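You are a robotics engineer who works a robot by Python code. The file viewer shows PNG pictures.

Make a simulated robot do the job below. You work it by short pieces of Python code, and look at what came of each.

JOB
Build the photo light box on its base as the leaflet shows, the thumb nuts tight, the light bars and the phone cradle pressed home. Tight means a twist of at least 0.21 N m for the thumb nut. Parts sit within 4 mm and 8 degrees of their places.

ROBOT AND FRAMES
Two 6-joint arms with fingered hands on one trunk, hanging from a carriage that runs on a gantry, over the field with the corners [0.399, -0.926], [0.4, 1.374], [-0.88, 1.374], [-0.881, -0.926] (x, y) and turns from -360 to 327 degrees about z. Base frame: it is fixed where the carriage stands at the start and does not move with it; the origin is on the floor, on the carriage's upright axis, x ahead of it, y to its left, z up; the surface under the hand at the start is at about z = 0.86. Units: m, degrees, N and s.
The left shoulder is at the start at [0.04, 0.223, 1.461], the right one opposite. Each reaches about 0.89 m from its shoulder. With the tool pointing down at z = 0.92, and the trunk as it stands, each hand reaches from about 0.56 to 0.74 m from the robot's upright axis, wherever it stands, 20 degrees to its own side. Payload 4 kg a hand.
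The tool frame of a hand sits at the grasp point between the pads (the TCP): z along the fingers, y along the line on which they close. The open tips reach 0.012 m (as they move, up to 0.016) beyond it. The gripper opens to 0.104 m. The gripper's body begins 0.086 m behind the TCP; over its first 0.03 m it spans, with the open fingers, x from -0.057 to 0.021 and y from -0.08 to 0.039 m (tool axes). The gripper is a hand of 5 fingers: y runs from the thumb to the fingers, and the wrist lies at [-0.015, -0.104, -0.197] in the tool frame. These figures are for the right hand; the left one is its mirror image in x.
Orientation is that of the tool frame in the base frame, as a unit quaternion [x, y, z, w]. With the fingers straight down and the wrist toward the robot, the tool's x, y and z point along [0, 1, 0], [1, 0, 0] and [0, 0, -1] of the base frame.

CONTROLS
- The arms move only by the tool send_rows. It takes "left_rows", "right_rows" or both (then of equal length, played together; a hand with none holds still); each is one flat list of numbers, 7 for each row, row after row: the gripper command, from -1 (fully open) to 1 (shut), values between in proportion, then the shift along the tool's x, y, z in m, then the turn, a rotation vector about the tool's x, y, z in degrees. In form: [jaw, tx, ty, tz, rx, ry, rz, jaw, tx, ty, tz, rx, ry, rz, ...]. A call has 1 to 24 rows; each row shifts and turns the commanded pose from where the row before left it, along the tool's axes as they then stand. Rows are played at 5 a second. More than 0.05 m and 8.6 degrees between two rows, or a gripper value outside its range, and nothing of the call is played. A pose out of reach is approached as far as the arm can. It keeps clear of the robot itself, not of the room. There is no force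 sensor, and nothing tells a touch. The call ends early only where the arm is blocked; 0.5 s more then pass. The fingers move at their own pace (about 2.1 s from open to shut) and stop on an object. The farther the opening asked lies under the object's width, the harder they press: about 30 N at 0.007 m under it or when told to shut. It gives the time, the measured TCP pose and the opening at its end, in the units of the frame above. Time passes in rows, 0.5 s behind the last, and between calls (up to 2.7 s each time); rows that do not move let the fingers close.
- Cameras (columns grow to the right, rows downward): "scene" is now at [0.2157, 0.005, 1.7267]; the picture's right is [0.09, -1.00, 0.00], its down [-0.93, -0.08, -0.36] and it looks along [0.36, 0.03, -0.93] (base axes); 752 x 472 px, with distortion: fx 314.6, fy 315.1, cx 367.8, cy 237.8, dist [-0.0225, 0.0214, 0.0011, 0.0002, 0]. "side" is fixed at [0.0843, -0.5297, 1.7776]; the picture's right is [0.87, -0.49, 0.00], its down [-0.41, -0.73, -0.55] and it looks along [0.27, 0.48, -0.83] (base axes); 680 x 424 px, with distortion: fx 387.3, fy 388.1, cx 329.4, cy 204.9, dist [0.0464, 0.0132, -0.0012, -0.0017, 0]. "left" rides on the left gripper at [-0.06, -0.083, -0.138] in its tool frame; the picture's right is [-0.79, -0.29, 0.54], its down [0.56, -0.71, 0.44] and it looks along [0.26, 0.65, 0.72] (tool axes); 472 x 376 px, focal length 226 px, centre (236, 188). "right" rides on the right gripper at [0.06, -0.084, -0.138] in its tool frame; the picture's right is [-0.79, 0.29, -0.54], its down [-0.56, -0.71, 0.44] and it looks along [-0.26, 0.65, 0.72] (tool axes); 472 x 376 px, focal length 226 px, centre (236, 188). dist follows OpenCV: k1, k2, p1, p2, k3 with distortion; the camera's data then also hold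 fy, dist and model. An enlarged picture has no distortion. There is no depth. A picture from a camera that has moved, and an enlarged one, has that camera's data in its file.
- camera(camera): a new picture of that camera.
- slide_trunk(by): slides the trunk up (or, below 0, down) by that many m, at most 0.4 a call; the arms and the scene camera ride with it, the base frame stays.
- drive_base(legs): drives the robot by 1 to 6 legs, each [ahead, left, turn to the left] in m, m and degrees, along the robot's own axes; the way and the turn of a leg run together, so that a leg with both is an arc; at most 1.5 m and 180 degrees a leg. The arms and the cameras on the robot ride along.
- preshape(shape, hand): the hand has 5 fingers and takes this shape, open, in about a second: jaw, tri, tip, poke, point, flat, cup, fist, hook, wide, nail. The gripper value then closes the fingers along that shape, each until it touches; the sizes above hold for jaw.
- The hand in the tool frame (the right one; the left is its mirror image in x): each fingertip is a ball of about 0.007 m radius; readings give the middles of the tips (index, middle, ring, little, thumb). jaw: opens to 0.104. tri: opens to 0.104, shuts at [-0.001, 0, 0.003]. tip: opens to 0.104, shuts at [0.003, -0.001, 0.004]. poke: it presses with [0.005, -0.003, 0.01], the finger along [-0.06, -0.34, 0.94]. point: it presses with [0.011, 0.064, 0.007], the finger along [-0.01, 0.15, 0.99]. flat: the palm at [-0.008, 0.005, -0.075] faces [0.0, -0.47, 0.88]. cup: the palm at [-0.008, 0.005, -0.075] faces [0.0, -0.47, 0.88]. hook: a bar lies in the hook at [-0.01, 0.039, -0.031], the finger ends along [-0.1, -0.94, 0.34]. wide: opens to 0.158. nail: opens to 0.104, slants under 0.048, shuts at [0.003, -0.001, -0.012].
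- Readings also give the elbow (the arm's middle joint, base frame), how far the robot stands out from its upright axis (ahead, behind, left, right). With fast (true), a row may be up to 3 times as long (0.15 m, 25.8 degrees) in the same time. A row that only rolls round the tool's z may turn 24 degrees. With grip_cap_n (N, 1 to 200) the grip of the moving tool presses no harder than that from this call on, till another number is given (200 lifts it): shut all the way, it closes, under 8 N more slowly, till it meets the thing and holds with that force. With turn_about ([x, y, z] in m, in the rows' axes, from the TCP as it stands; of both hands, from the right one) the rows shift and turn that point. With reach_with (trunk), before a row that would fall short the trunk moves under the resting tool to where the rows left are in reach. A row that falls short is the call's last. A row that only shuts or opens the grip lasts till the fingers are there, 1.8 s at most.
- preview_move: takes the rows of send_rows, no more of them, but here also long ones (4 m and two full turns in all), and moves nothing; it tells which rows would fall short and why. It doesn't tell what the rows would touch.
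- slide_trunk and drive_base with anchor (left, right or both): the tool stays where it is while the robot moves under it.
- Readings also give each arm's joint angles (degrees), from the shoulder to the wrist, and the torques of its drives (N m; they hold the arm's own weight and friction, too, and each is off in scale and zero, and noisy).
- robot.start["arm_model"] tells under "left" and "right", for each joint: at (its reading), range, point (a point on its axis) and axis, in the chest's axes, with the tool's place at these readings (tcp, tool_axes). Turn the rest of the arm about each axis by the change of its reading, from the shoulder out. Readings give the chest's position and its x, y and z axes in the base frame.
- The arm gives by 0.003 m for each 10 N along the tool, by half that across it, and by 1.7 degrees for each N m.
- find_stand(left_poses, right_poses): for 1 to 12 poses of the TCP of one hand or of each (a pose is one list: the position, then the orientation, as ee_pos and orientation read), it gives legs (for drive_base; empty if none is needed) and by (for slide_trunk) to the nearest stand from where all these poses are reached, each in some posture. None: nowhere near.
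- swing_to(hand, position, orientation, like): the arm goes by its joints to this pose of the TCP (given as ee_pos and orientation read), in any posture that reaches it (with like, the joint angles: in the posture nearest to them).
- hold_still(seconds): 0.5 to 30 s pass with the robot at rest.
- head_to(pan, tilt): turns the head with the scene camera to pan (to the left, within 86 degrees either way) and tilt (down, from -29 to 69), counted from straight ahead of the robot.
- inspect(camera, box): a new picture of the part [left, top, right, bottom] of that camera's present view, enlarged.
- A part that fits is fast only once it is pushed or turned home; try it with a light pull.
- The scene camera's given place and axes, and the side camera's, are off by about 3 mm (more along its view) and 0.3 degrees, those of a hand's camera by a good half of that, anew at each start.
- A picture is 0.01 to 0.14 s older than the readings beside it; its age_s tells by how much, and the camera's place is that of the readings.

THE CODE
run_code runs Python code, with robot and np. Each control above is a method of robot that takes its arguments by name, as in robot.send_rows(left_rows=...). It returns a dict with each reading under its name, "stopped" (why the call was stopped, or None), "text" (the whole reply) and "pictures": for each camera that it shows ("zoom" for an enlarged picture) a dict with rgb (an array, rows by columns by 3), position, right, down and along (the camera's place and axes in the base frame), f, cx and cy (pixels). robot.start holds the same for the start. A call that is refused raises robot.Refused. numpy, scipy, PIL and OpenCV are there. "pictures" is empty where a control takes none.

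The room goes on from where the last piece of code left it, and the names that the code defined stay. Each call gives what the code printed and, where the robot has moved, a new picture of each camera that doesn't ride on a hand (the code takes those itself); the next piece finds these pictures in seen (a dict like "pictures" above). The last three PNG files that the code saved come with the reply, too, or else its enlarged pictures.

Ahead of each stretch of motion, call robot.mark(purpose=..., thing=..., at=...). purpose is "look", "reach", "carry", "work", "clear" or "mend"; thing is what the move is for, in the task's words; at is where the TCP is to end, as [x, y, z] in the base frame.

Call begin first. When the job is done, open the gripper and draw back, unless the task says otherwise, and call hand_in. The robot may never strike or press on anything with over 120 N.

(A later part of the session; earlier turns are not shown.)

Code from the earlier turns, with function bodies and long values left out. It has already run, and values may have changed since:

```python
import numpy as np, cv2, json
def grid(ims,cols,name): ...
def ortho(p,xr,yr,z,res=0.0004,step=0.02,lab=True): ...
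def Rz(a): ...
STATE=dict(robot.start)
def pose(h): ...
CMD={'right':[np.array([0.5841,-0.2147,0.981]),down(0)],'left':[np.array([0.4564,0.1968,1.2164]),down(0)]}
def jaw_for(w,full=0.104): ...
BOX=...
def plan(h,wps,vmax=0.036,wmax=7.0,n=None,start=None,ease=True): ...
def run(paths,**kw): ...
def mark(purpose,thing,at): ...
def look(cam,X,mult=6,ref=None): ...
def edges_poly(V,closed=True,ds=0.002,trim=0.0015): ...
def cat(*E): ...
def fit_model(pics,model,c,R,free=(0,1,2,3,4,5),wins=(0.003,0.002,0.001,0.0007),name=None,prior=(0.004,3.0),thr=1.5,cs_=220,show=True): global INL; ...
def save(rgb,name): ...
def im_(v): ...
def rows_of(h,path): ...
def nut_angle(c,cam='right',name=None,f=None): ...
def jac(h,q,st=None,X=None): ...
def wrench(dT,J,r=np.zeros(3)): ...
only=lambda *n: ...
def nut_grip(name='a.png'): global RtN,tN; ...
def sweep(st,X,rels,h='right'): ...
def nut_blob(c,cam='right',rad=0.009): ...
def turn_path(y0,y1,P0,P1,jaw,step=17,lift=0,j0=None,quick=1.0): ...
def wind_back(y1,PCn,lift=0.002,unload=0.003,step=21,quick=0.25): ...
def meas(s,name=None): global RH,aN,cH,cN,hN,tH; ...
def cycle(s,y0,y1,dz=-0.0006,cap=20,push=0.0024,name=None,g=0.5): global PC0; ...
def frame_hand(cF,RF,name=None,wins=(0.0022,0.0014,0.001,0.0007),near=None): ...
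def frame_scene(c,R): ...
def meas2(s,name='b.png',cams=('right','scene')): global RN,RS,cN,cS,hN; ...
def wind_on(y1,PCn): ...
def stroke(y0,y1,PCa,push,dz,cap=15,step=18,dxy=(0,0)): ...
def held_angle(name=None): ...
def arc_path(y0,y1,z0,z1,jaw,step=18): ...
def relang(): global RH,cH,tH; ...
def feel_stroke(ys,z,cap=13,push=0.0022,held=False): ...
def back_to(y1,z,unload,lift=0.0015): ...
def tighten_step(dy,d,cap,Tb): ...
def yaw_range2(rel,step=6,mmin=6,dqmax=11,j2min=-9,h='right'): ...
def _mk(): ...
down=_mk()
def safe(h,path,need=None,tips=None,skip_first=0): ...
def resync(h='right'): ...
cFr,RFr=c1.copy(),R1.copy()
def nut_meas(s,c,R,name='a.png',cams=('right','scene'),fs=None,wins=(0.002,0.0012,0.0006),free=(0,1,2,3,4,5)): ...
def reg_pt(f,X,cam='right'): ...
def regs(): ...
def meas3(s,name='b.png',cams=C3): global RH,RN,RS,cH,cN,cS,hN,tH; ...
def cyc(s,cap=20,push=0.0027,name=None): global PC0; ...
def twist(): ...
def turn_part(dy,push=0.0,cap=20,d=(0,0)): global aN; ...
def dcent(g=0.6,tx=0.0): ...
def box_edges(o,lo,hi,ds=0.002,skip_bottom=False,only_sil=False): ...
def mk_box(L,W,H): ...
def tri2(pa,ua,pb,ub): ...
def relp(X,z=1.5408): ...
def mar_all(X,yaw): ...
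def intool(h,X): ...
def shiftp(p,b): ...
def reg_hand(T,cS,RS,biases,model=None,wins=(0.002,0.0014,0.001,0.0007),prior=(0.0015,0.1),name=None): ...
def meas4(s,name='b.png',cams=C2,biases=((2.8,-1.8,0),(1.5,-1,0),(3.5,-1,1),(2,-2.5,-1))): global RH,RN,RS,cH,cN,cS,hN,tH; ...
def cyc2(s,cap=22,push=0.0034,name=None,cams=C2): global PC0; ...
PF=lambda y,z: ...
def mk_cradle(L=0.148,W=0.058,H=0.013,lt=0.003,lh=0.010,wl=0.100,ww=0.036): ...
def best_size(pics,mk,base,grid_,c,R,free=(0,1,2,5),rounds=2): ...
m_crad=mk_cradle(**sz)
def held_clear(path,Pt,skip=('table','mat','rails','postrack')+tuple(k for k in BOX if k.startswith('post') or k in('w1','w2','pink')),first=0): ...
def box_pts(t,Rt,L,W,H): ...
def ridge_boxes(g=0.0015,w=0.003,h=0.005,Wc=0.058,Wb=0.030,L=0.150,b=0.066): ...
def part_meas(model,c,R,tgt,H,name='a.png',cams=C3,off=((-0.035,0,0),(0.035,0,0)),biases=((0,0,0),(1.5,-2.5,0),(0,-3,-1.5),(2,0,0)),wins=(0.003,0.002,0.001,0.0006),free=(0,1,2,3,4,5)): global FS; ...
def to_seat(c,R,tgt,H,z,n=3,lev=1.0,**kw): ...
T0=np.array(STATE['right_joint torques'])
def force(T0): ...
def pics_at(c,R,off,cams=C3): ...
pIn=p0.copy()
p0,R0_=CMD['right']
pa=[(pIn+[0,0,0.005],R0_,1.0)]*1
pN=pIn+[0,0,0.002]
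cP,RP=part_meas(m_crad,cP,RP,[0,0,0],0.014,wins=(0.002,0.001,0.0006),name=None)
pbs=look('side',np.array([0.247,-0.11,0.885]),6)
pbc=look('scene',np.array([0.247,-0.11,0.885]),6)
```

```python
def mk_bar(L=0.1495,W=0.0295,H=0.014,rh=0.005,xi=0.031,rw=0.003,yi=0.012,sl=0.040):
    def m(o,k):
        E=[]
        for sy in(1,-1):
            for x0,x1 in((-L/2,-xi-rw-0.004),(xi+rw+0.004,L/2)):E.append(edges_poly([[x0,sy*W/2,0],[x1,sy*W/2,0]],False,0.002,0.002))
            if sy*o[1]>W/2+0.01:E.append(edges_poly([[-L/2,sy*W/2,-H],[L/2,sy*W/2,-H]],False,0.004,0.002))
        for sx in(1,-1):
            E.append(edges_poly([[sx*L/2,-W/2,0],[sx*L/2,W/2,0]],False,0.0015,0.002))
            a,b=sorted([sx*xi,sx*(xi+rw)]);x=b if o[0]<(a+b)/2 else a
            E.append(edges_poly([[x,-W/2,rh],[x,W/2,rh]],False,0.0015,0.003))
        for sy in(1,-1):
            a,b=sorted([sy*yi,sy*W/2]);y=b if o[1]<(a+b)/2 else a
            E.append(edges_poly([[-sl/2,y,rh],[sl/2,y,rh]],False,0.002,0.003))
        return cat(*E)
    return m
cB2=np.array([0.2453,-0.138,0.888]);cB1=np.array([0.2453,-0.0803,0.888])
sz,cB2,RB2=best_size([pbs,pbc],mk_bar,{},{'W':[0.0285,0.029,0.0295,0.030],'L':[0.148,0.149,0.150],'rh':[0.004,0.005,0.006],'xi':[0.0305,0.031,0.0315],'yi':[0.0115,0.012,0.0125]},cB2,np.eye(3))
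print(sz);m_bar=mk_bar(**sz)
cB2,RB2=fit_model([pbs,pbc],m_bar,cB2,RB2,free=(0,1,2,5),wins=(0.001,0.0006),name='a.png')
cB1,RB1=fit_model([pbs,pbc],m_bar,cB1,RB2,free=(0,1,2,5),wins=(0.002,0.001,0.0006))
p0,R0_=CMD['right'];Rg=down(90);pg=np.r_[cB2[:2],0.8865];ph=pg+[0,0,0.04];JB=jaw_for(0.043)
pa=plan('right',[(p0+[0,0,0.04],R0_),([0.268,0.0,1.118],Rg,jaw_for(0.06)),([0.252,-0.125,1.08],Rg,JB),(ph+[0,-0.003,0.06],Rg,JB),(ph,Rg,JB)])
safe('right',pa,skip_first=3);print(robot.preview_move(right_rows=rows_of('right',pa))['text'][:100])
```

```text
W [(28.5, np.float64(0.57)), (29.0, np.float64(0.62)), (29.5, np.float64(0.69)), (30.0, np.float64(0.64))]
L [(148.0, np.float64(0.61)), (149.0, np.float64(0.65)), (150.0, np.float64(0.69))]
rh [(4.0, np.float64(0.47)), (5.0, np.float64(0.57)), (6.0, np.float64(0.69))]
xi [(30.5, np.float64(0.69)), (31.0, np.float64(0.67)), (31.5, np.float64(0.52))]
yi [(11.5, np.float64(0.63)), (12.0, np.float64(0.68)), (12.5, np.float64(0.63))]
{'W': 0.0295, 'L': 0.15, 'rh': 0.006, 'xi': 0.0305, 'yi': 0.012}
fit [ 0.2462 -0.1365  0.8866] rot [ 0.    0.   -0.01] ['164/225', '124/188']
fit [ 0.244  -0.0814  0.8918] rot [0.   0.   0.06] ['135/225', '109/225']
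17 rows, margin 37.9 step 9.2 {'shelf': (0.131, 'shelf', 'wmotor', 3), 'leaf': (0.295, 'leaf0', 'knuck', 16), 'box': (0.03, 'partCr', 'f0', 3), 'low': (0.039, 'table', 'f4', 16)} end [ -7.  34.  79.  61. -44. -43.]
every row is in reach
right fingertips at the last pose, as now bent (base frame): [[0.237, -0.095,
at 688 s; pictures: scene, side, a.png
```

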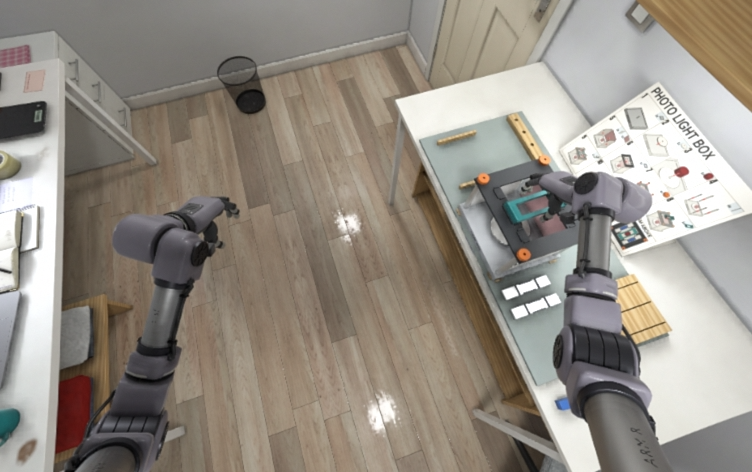

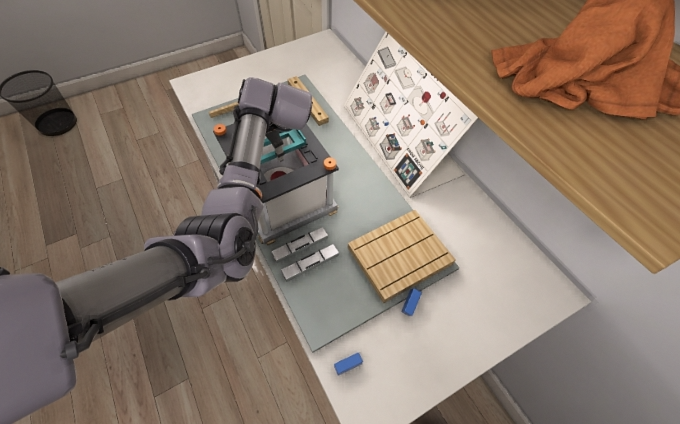

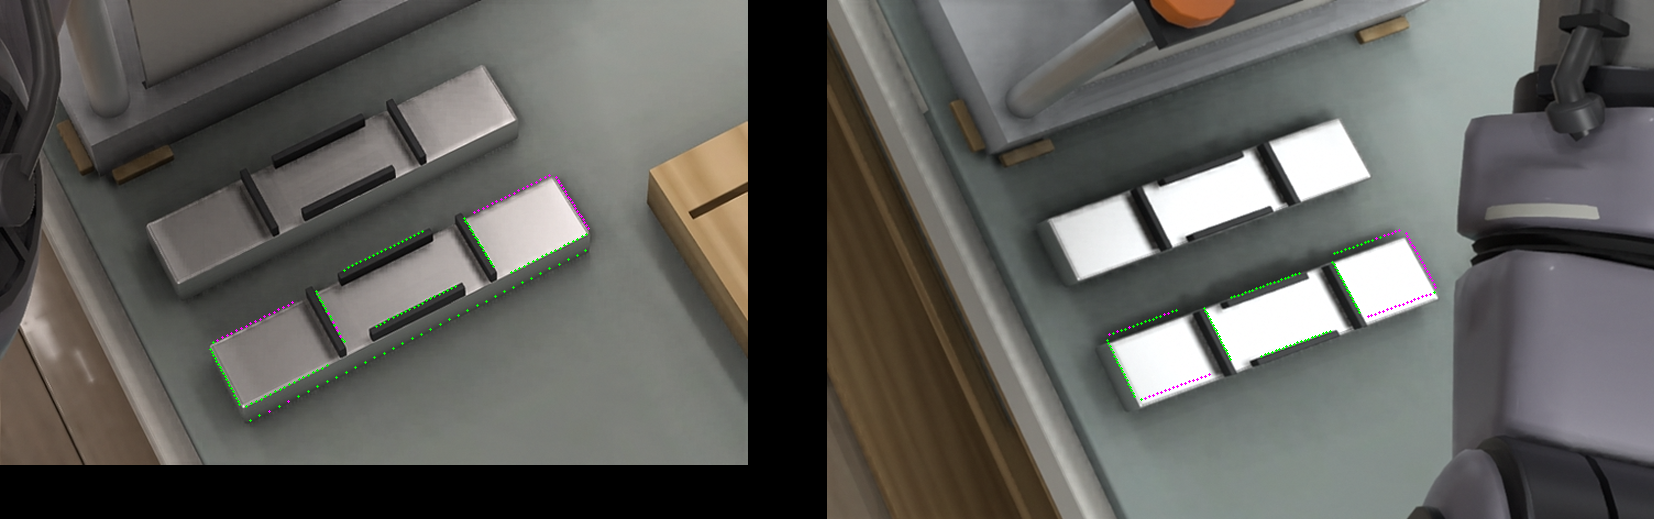

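```python
m_bar=mk_bar()
cB2=np.array([0.2453,-0.1376,0.888]);cB1=np.array([0.2453,-0.0798,0.888])
pg=np.r_[cB2[:2],0.8865];ph=pg+[0,0,0.04]
pa=plan('right',[(p0+[0,0,0.04],R0_),([0.268,0.0,1.118],Rg,jaw_for(0.06)),([0.252,-0.125,1.08],Rg,JB),(ph+[0,-0.003,0.06],Rg,JB),(ph,Rg,JB)])
safe('right',pa,skip_first=3)
mark('reach','light bar',pg);r=run({'right':pa});assert not r['stopped']
T=[look('right',cB2+[-0.025,0,0],2.0)]
cBh,RBh=fit_model(T,m_bar,cB2,np.eye(3),free=(0,1,2,5),wins=(0.004,0.002,0.001,0.0006),name='a.png')
print((intool('right',cBh)*1000).round(1),STATE['right_fingertips'])
```

```text
17 rows, margin 37.9 step 9.1 {'shelf': (0.131, 'shelf', 'wmotor', 3), 'leaf': (0.296, 'leaf0', 'knuck', 16), 'box': (0.03, 'partCr', 'f0', 3), 'low': (0.039, 'table', 'f4', 16)} end [ -7.  34.  80.  61. -44. -43.]
right tcp [ 0.2447 -0.1386  0.9286] err mm [-0.6 -1.   2.1] deg [ 0.11  0.11 -0.11] open 0.0427 q [ -7.1  34.6  80.   60.9 -44.2 -42.6] t 691.9
fit [ 0.245  -0.1401  0.8853] rot [0.   0.   0.87] ['100/225']
[-1.3 -0.8 43.2] [[0.0079, 0.0279, 0.0045], [-0.0096, 0.029, 0.0033], [-0.0258, -0.0073, -0.0554], [-0.0414, -0.0103, -0.062], [0.0002, -0.0286, 0.0029]]
at 692 s; pictures: scene, side, a.png
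```

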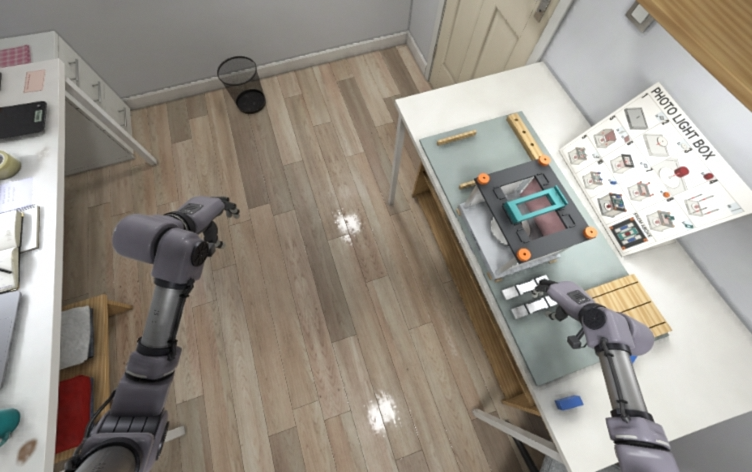

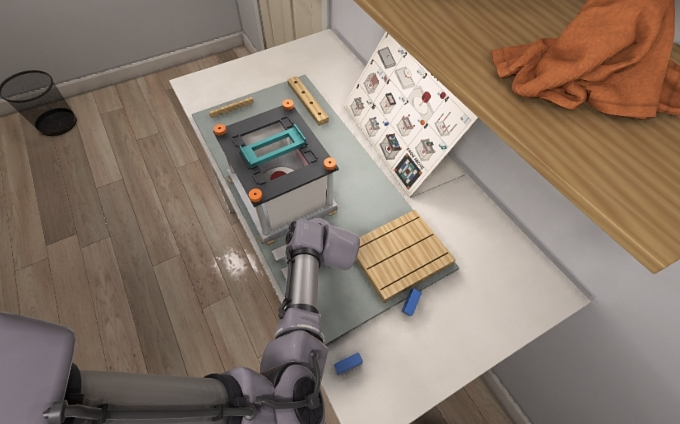

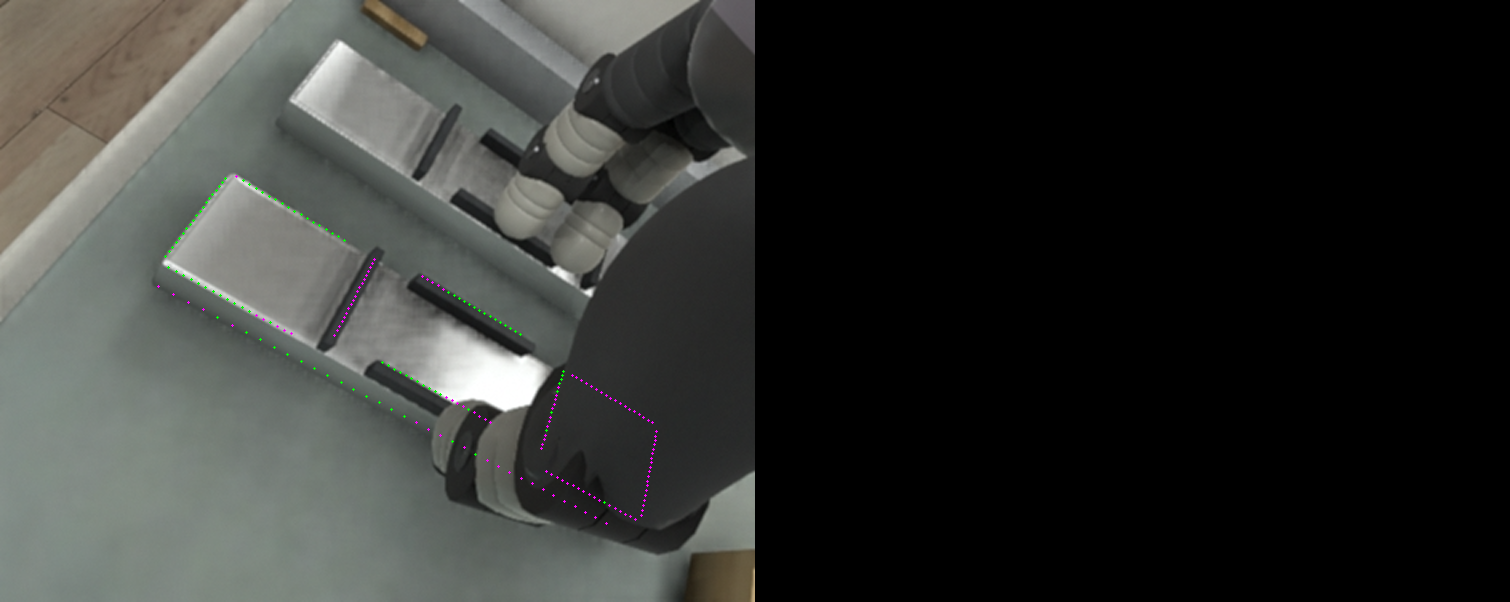

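```python
def mk_two(**kw):
    m=mk_bar(**kw)
    def f(o,k):
        E=[]
        for dy in(0,0.058):
            P_,T_=m(o-[0,dy,0],k);s=P_[:,0]<0.005;E.append((P_[s]+[0,dy,0],T_[s]))
        return cat(*E)
    return f
T=[look('right',cB2+[-0.04,0.0,0],3.5),look('right',cB1+[-0.04,0.0,0],3.5)]
c_,R_=fit_model(T,mk_two(),np.array([0.2455,-0.1400,0.8872]),np.eye(3),free=(0,1,2,5),wins=(0.002,0.001,0.0006),prior=(0.002,0.3))
sz,c_,R_=best_size(T,mk_two,{},{'rh':[0.004,0.0045,0.005,0.0055,0.006],'W':[0.029,0.0295,0.030],'L':[0.148,0.149,0.150],'xi':[0.030,0.0305,0.031,0.0315],'yi':[0.0115,0.012,0.0125],'H':[0.013,0.014,0.015]},c_,R_)
c_,R_=fit_model(T,mk_two(**sz),c_,R_,free=(0,1,2,5),wins=(0.001,0.0006),name='a.png');print(sz,(intool('right',c_)*1000).round(1))
```

```text
fit [ 0.2456 -0.1428  0.8906] rot [0.   0.   0.01] ['143/240', '111/240']
rh [(4.0, np.float64(0.6)), (4.5, np.float64(0.58)), (5.0, np.float64(0.6)), (5.5, np.float64(0.64)), (6.0, np.float64(0.7))]
W [(29.0, np.float64(0.66)), (29.5, np.float64(0.7)), (30.0, np.float64(0.61))]
L [(148.0, np.float64(0.7)), (149.0, np.float64(0.66)), (150.0, np.float64(0.59))]
xi [(30.0, np.float64(0.7)), (30.5, np.float64(0.65)), (31.0, np.float64(0.58)), (31.5, np.float64(0.56))]
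yi [(11.5, np.float64(0.7)), (12.0, np.float64(0.66)), (12.5, np.float64(0.63))]
H [(13.0, np.float64(0.7)), (14.0, np.float64(0.7)), (15.0, np.float64(0.68))]
fit [ 0.2447 -0.1424  0.8884] rot [ 0.  0. -0.] ['187/240', '143/240']
{'rh': 0.006, 'W': 0.0295, 'L': 0.148, 'xi': 0.03, 'yi': 0.0115, 'H': 0.013} [-1.  -3.1 40.1]
at 692 s; pictures: a.png
```

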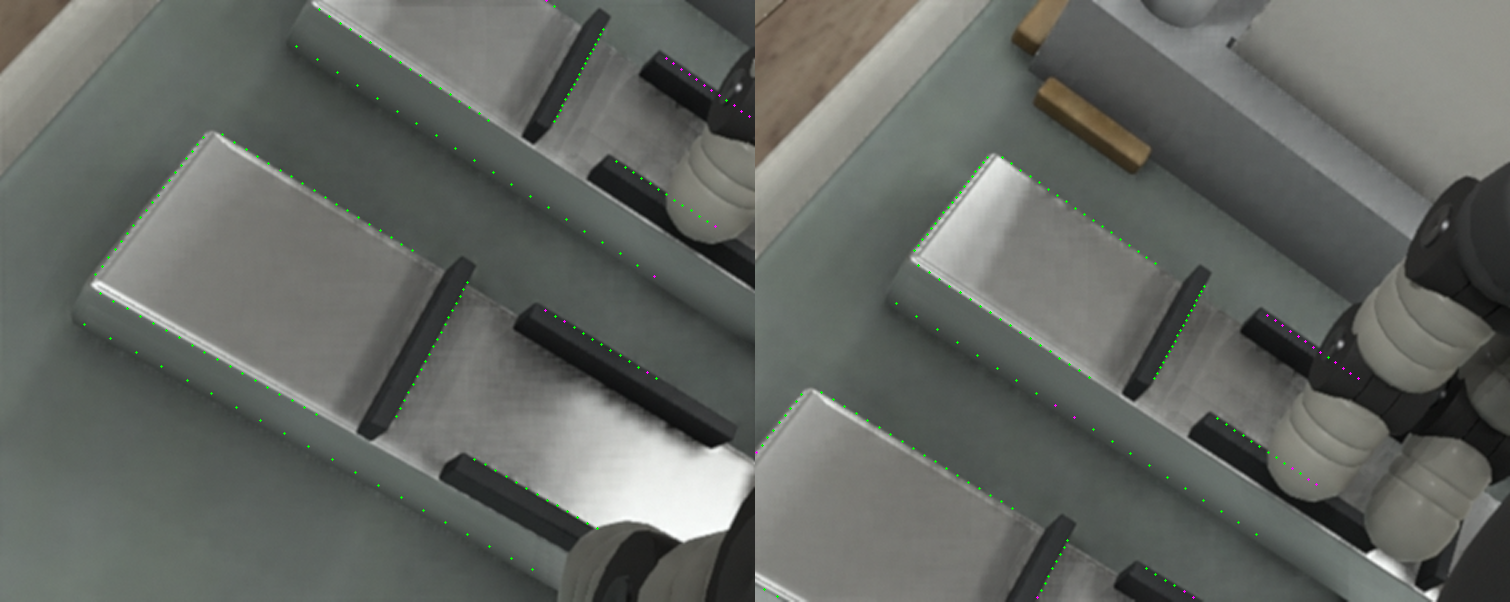

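```python
m_bar=mk_bar(rh=0.006,W=0.0295,L=0.149,xi=0.0305,yi=0.0117,H=0.0135);HB=0.014
t=intool('right',c_)*1000;p0,R0_=CMD['right'];p1=p0+R0_@((t-[-0.5,-2.2,0.0])/1000)
pa=plan('right',[(p1,R0_,jaw_for(0.042))],n=4);safe('right',pa,need={'low':-0.003})
pa+=[(p1,R0_,jaw_for(0.035)),(p1,R0_,1.0)]
mark('reach','light bar',p1);r=run({'right':pa},grip_cap_n=18)
T=[look('right',c_+[-0.025,0,0],2.0)]
cBh,RBh=fit_model(T,m_bar,c_,np.eye(3),wins=(0.003,0.002,0.001,0.0006),prior=(0.002,1),name='a.png')
print((intool('right',cBh)*1000).round(1),STATE['right_fingertips'])
```

```text
4 rows, margin 53.8 step 4.3 {'shelf': (0.28, 'shelf', 'wmotor', 0), 'leaf': (0.285, 'leaf0', 'knuck', 3), 'box': (0.076, 'box', 'f0', 0), 'low': (-0.002, 'table', 'f0', 3)} end [ -2.  31.  69.  64. -42. -53.]
right tcp [ 0.2466 -0.1361  0.8942] err mm [0.8 2.4 7.8] deg [ 1.15 -0.11  0.23] open 0.0282 q [ -3.1  31.7  70.5  65.1 -41.9 -52.6] t 694.2
fit [ 0.2455 -0.1437  0.8885] rot [-3.42  0.44 -0.56] ['97/225']
[ 0.4 -7.1  5.7] [[0.0066, 0.0207, 0.0044], [-0.0096, 0.0209, 0.0021], [-0.0269, -0.0055, -0.0619], [-0.0419, -0.0094, -0.0676], [-0.0001, -0.0185, 0.0026]]
at 694 s; pictures: scene, side, a.png
```

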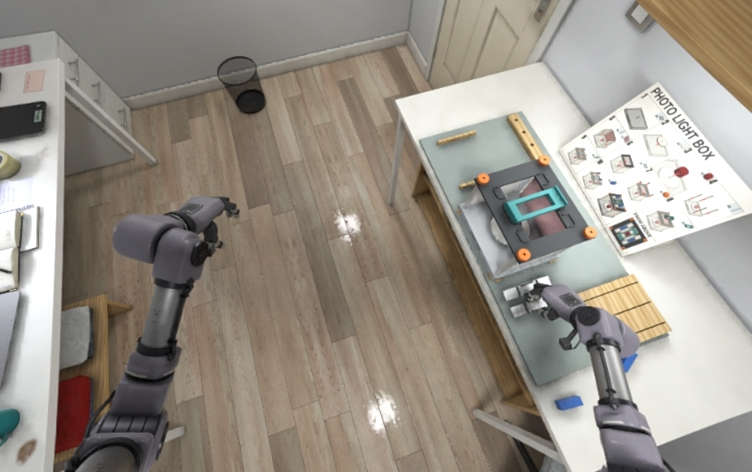

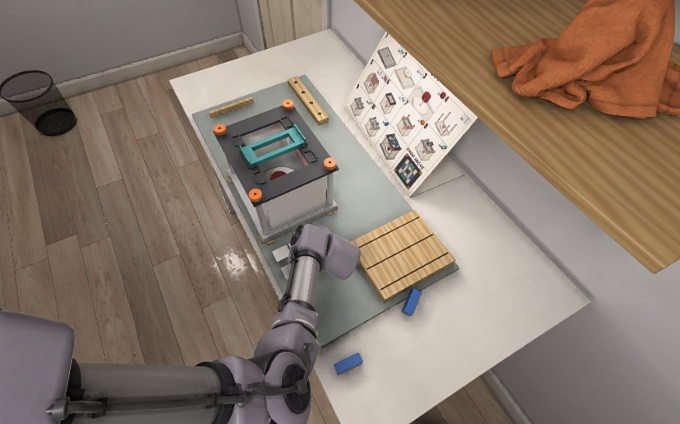

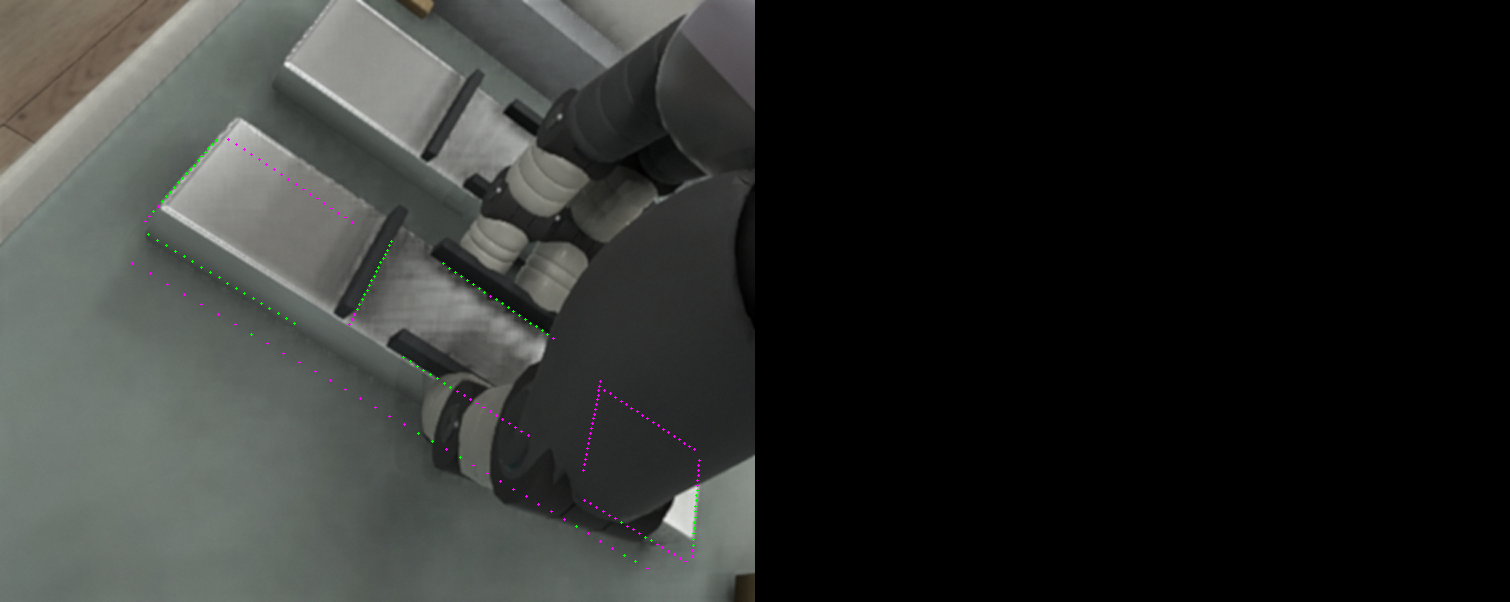

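```python
print(STATE['right_joint torques'])
ims=[cv2.resize(look('scene',np.array([0.245,-0.125,0.9]),6)['rgb'][86:386,226:526],None,fx=2.6,fy=2.6,interpolation=cv2.INTER_CUBIC),cv2.resize(look('side',np.array([0.245,-0.125,0.9]),6)['rgb'][62:362,190:490],None,fx=2.6,fy=2.6,interpolation=cv2.INTER_CUBIC),cv2.resize(look('right',np.array([0.245,-0.12,0.895]),4)['rgb'],None,fx=1.65,fy=1.65,interpolation=cv2.INTER_CUBIC)]
grid(ims,2,'b.png')
T=[look('right',c_+[-0.025,0,0],2.0)];rs=[]
for dy in(0,2,4,6):
    for dz in(-2,0,2):
        c,R=fit_model(T,m_bar,c_+np.array([0,dy,dz])/1000,np.eye(3),wins=(0.002,0.001,0.0006),prior=(0.002,0.7),show=False);rs.append((INL,c,R))
rs.sort(key=lambda r:-r[0]);cBh,RBh=fit_model(T,m_bar,rs[0][1],rs[0][2],wins=(0.0006,),prior=(0.002,0.7),name='a.png');print((intool('right',cBh)*1000).round(1))
```

```text
[3.57, 8.67, -0.73, 0.97, -1.11, 0.22, -0.04]
fit [ 0.2456 -0.1374  0.8886] rot [-0.47  0.28 -0.54] ['124/225']
[ 0.3 -0.8  5.9]
at 694 s; pictures: b.png, a.png
```

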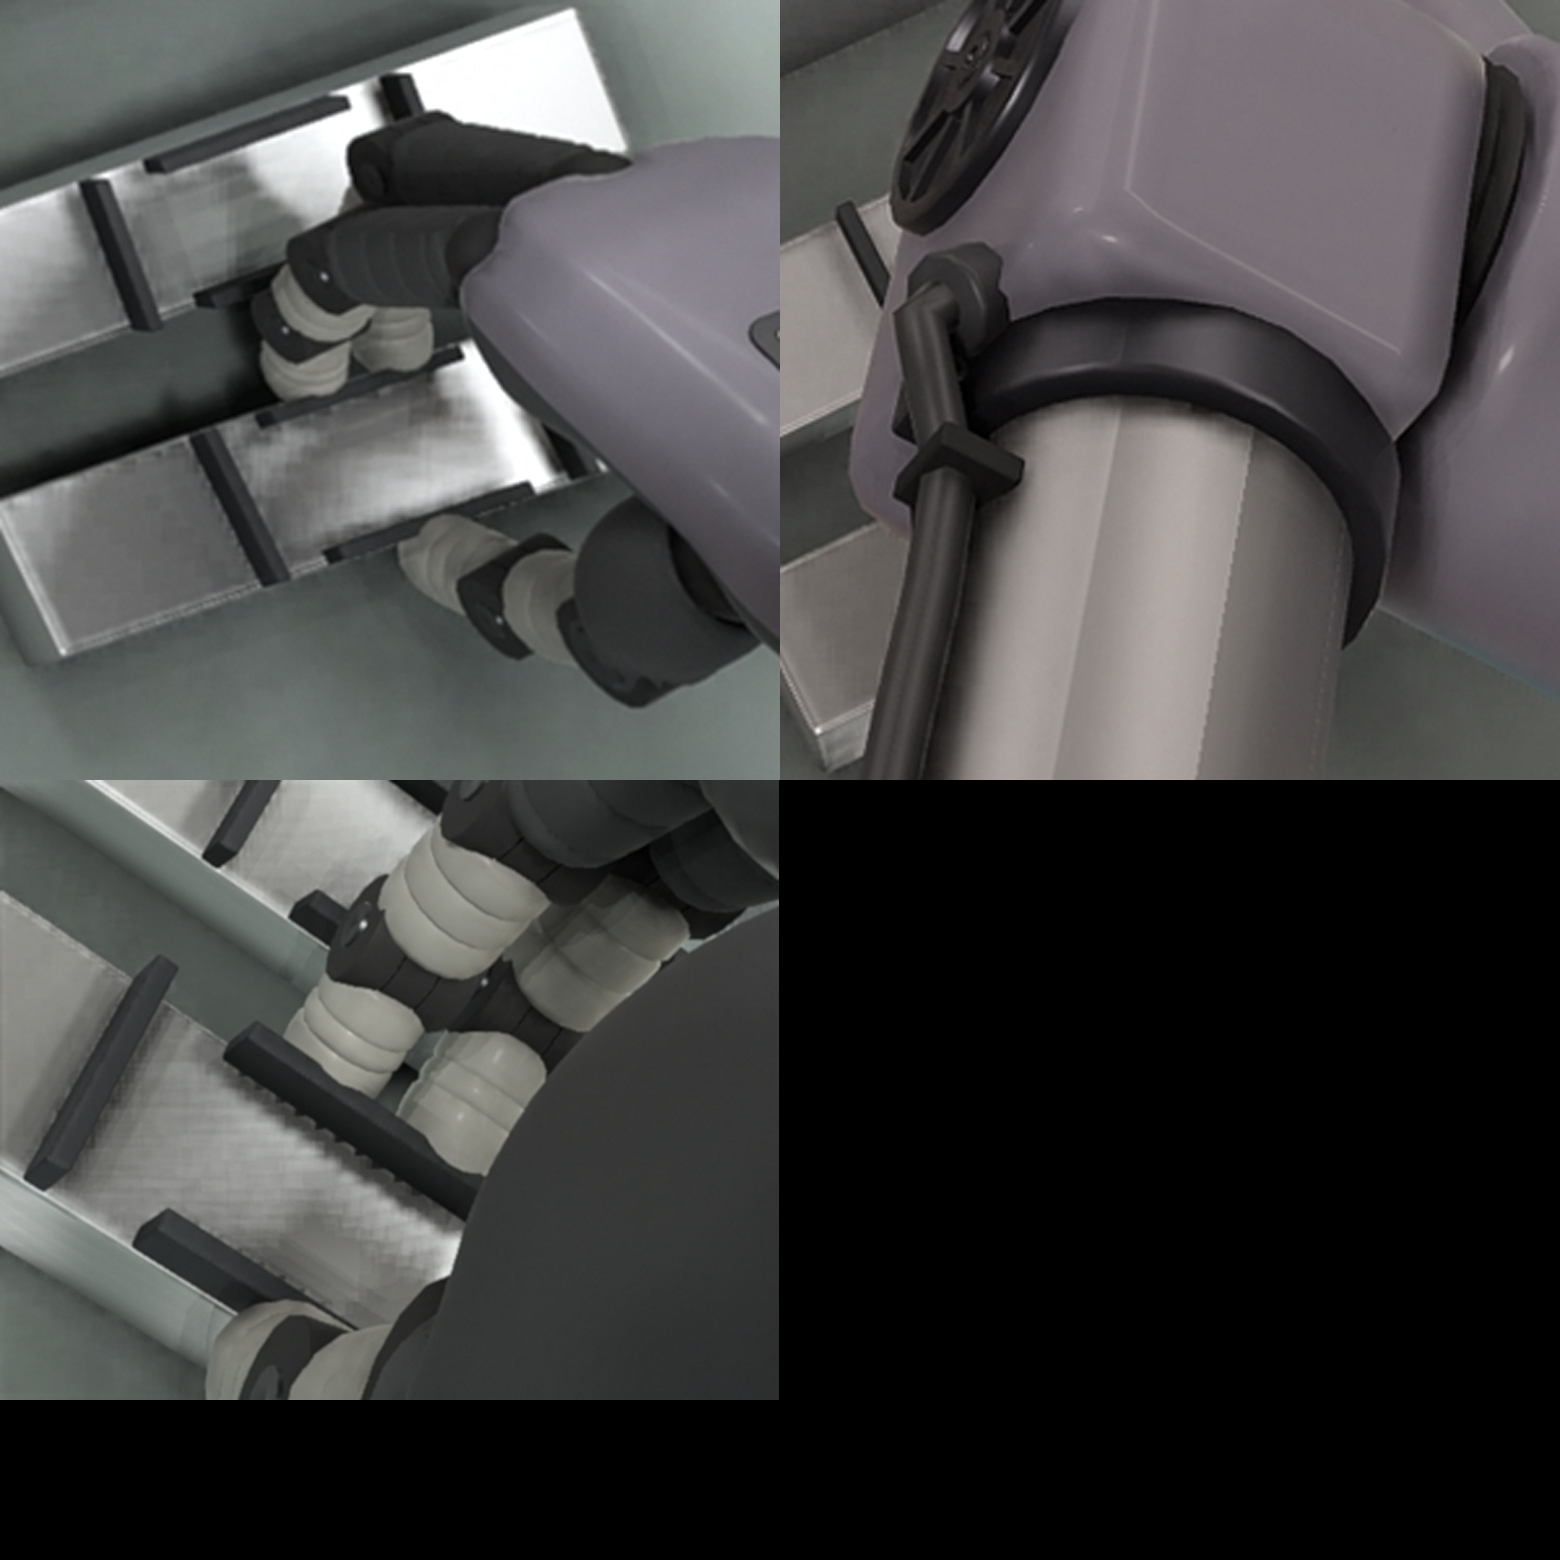

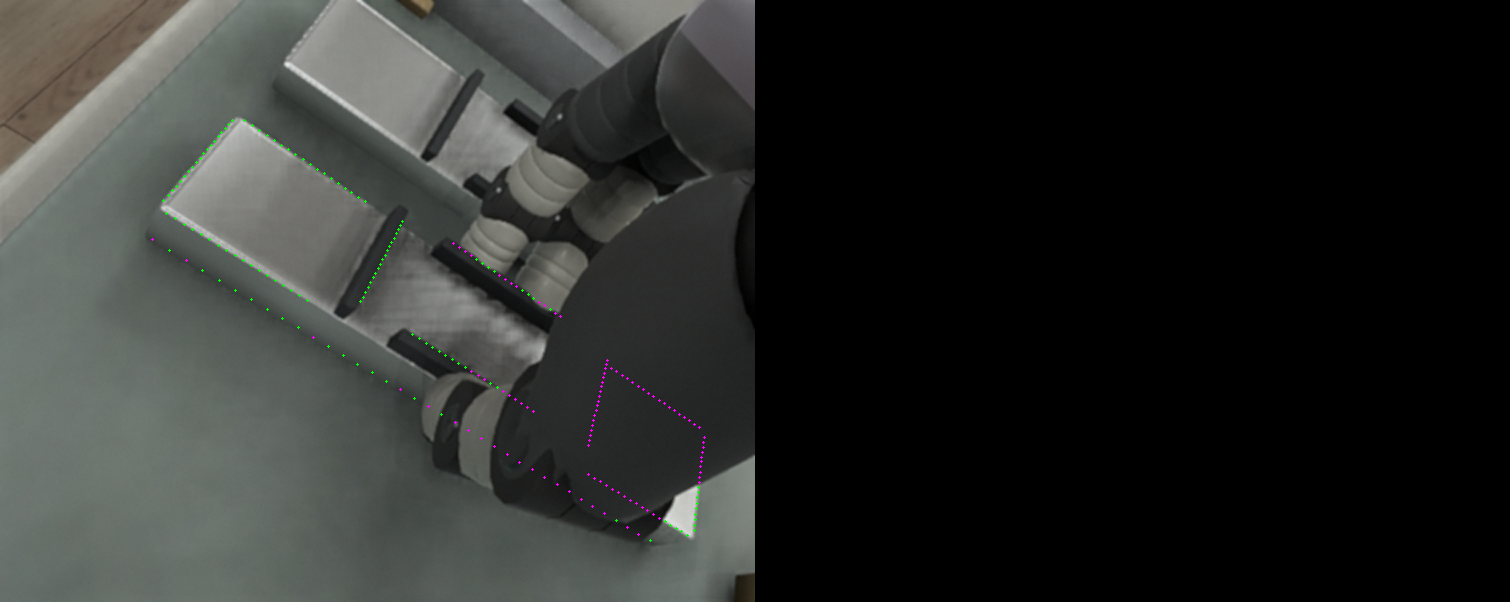

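```python
p0,R0_=CMD['right']
pa=[(p0+[0,y/1000,z/1000],R0_,1.0) for y,z in((0.3,2.5),(0.5,5),(0.5,7.5),(0,11),(-0.5,16),(-1,22))]
mark('carry','light bar',[0.2762,0.166,1.075]);r=run({'right':pa});print(STATE['right_joint torques'],STATE['right_fingertips'])
pt,Rt=pose('right');T=[look('right',pt+[-0.025,0,-0.006],2.0)];rs=[]
for dy in(-2,0,2):
    for dz in(-2,0,2):
        c,R=fit_model(T,m_bar,pt+Rt@np.array([0.3,-1+dy,5.9+dz])/1000,np.eye(3),wins=(0.002,0.001,0.0006),prior=(0.002,2),show=False);rs.append((INL,c,R))
rs.sort(key=lambda r:-r[0]);cBh,RBh=fit_model(T,m_bar,rs[0][1],rs[0][2],wins=(0.0006,),prior=(0.002,2),name='a.png');print((intool('right',cBh)*1000).round(1))
save(cv2.resize(look('scene',np.array([0.245,-0.115,0.9]),6)['rgb'][60:400,150:600],None,fx=2.2,fy=2.2,interpolation=cv2.INTER_CUBIC),'b.png')
```

```text
right tcp [ 0.244  -0.1411  0.9117] err mm [-1.8 -1.6  3.3] deg [-0.11  0.23 -0.23] open 0.0271 q [ -5.6  33.2  76.   62.  -43.4 -46.3] t 695.9
[6.59, 10.56, -0.09, 5.89, -0.16, 0.47, 0.0] [[0.0067, 0.0224, 0.0037], [-0.0102, 0.0214, 0.0033], [-0.027, -0.0045, -0.0665], [-0.0424, -0.0086, -0.071], [0.0003, -0.017, 0.0019]]
fit [ 0.2449 -0.1419  0.9067] rot [-3.32  1.45 -0.54] ['115/225']
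[ 0.7 -0.2  5.9]
at 696 s; pictures: scene, side, a.png, b.png
```

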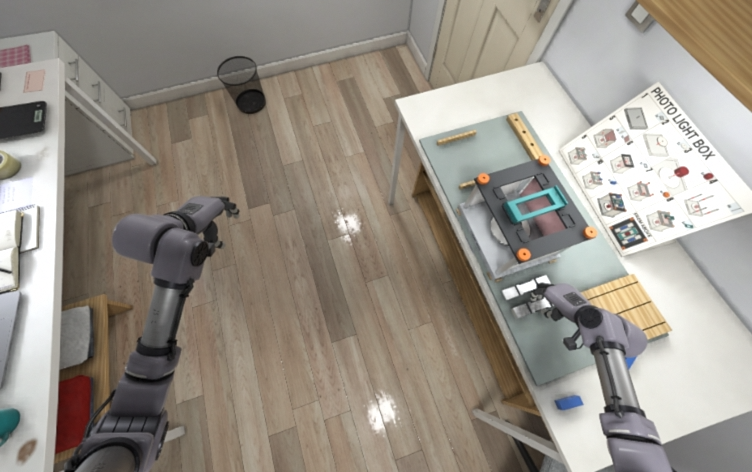

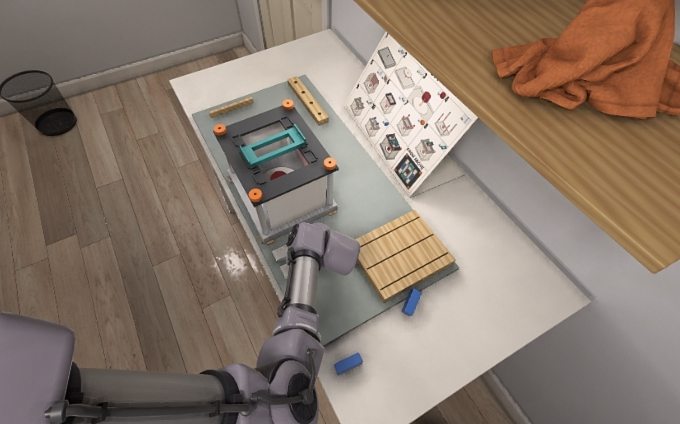

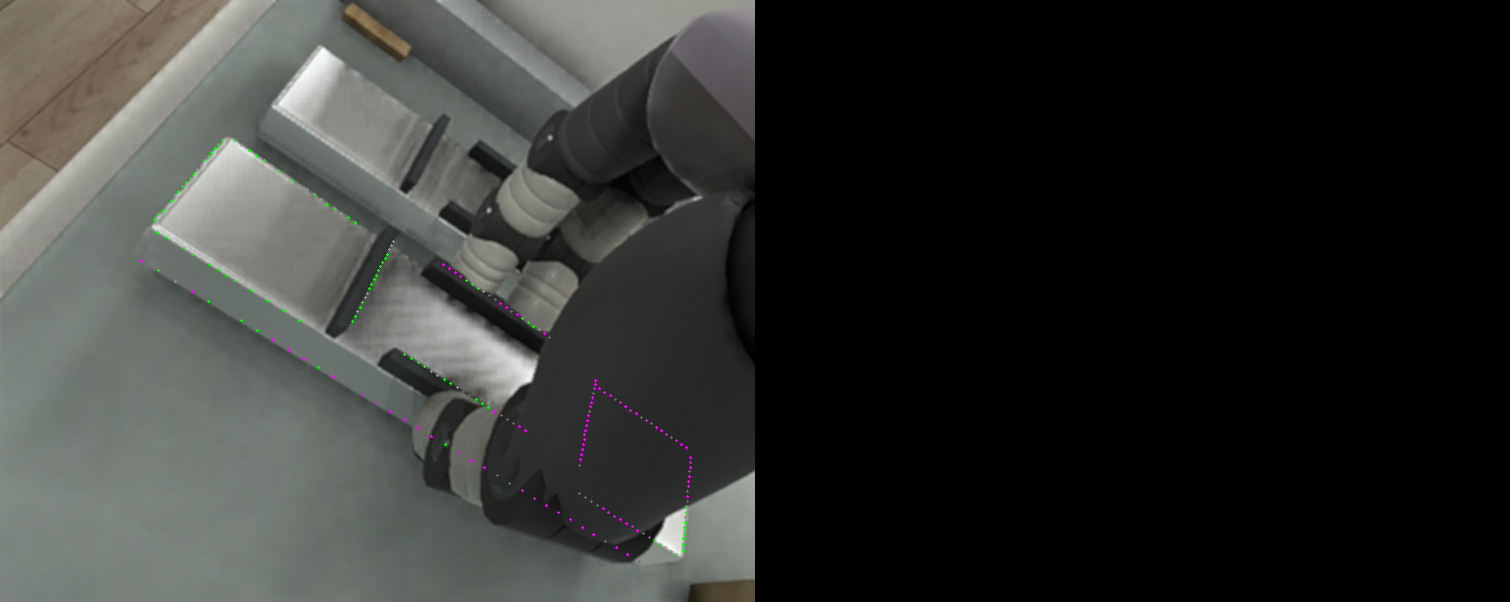

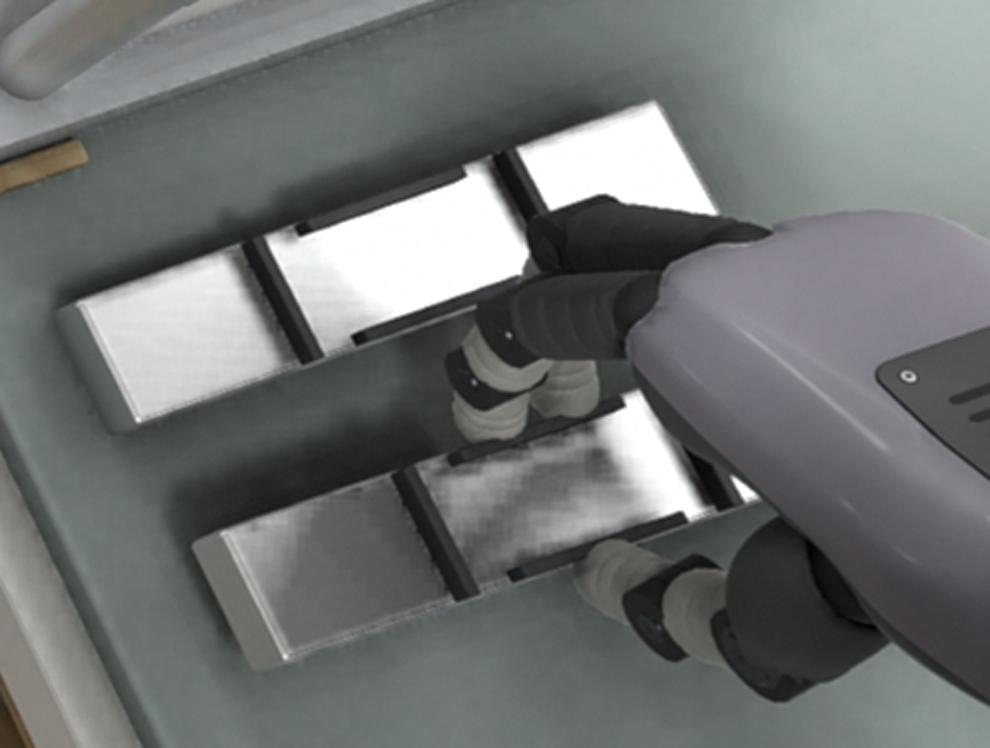

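```python
tB=intool('right',cBh);RtB=pose('right')[1].T@RBh
p0,R0_=CMD['right'];Rg=Rz(0.55)@R0_;sL=cFr+RFr@[0,0.066,0]
ph=sL+[0,0,HB+0.013]-Rg@tB-[0,0.0015,0.001]
pa=plan('right',[([0.25,-0.135,1.03],R0_),([0.262,-0.07,1.12],R0_),([0.274,0.08,1.126],Rg),([ph[0],ph[1]-0.004,1.116],Rg),(ph,Rg)],vmax=0.032)
safe('right',pa,need={'box':0.005});print(held_clear(pa,box_pts(tB,RtB,0.15,0.03,0.014)));print(robot.preview_move(right_rows=rows_of('right',pa))['text'][:100])
assert held_clear(pa,box_pts(tB,RtB,0.15,0.03,0.014))[0]>0.008 and len(pa)<=24
mark('carry','light bar',ph);r=run({'right':pa});assert not r['stopped']
pt,Rt=pose('right');print(STATE['right_fingertips'])
cP,RP=part_meas(m_bar,pt+Rt@tB,Rt@RtB,[0,0.066,0],HB)
```

```text
21 rows, margin 37.1 step 11.3 {'shelf': (0.127, 'shelf', 'wmotor', 14), 'leaf': (0.292, 'leaf0', 'knuck', 0), 'box': (0.017, 'partCr', 'f4', 20), 'low': (0.028, 'table', 'f0', 0)} end [ 49.  15.  39.  33. -60. -42.]
(0.0098, 'top', 20)
every row is in reach
right fingertips at the last pose, as now bent (base frame): [[0.27, 0.187, 1.
right tcp [0.2766 0.1641 1.0916] err mm [-0.6 -0.6  2.5] deg [-0.12  0.23 -0.21] open 0.0271 q [ 49.2  14.5  39.3  33.  -60.2 -41.5] t 700.5
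[[0.0067, 0.0224, 0.0037], [-0.0102, 0.0214, 0.0033], [-0.027, -0.0045, -0.0665], [-0.0424, -0.0086, -0.071], [0.0003, -0.017, 0.0019]]
  hand camera off by [ 0.6 -2.3  0.9] [ 0.13 -0.08 -0.13] inl 171
  camera off by [ 0.  -0.9 -2.1] [ 0.08 -0.02 -0.21]
  camera off by [ 0.1  1.2 -1.9] [ 0.03  0.04 -0.19]
fit [0.2761 0.1672 1.0846] rot [-3.26  0.5  -0.95] ['105/225', '89/225', '121/225']
bottom - seat mm [-0.62  0.46 13.47] rot deg [-3.26  0.5  -0.83]
at 700 s; pictures: scene, side, a.png
```

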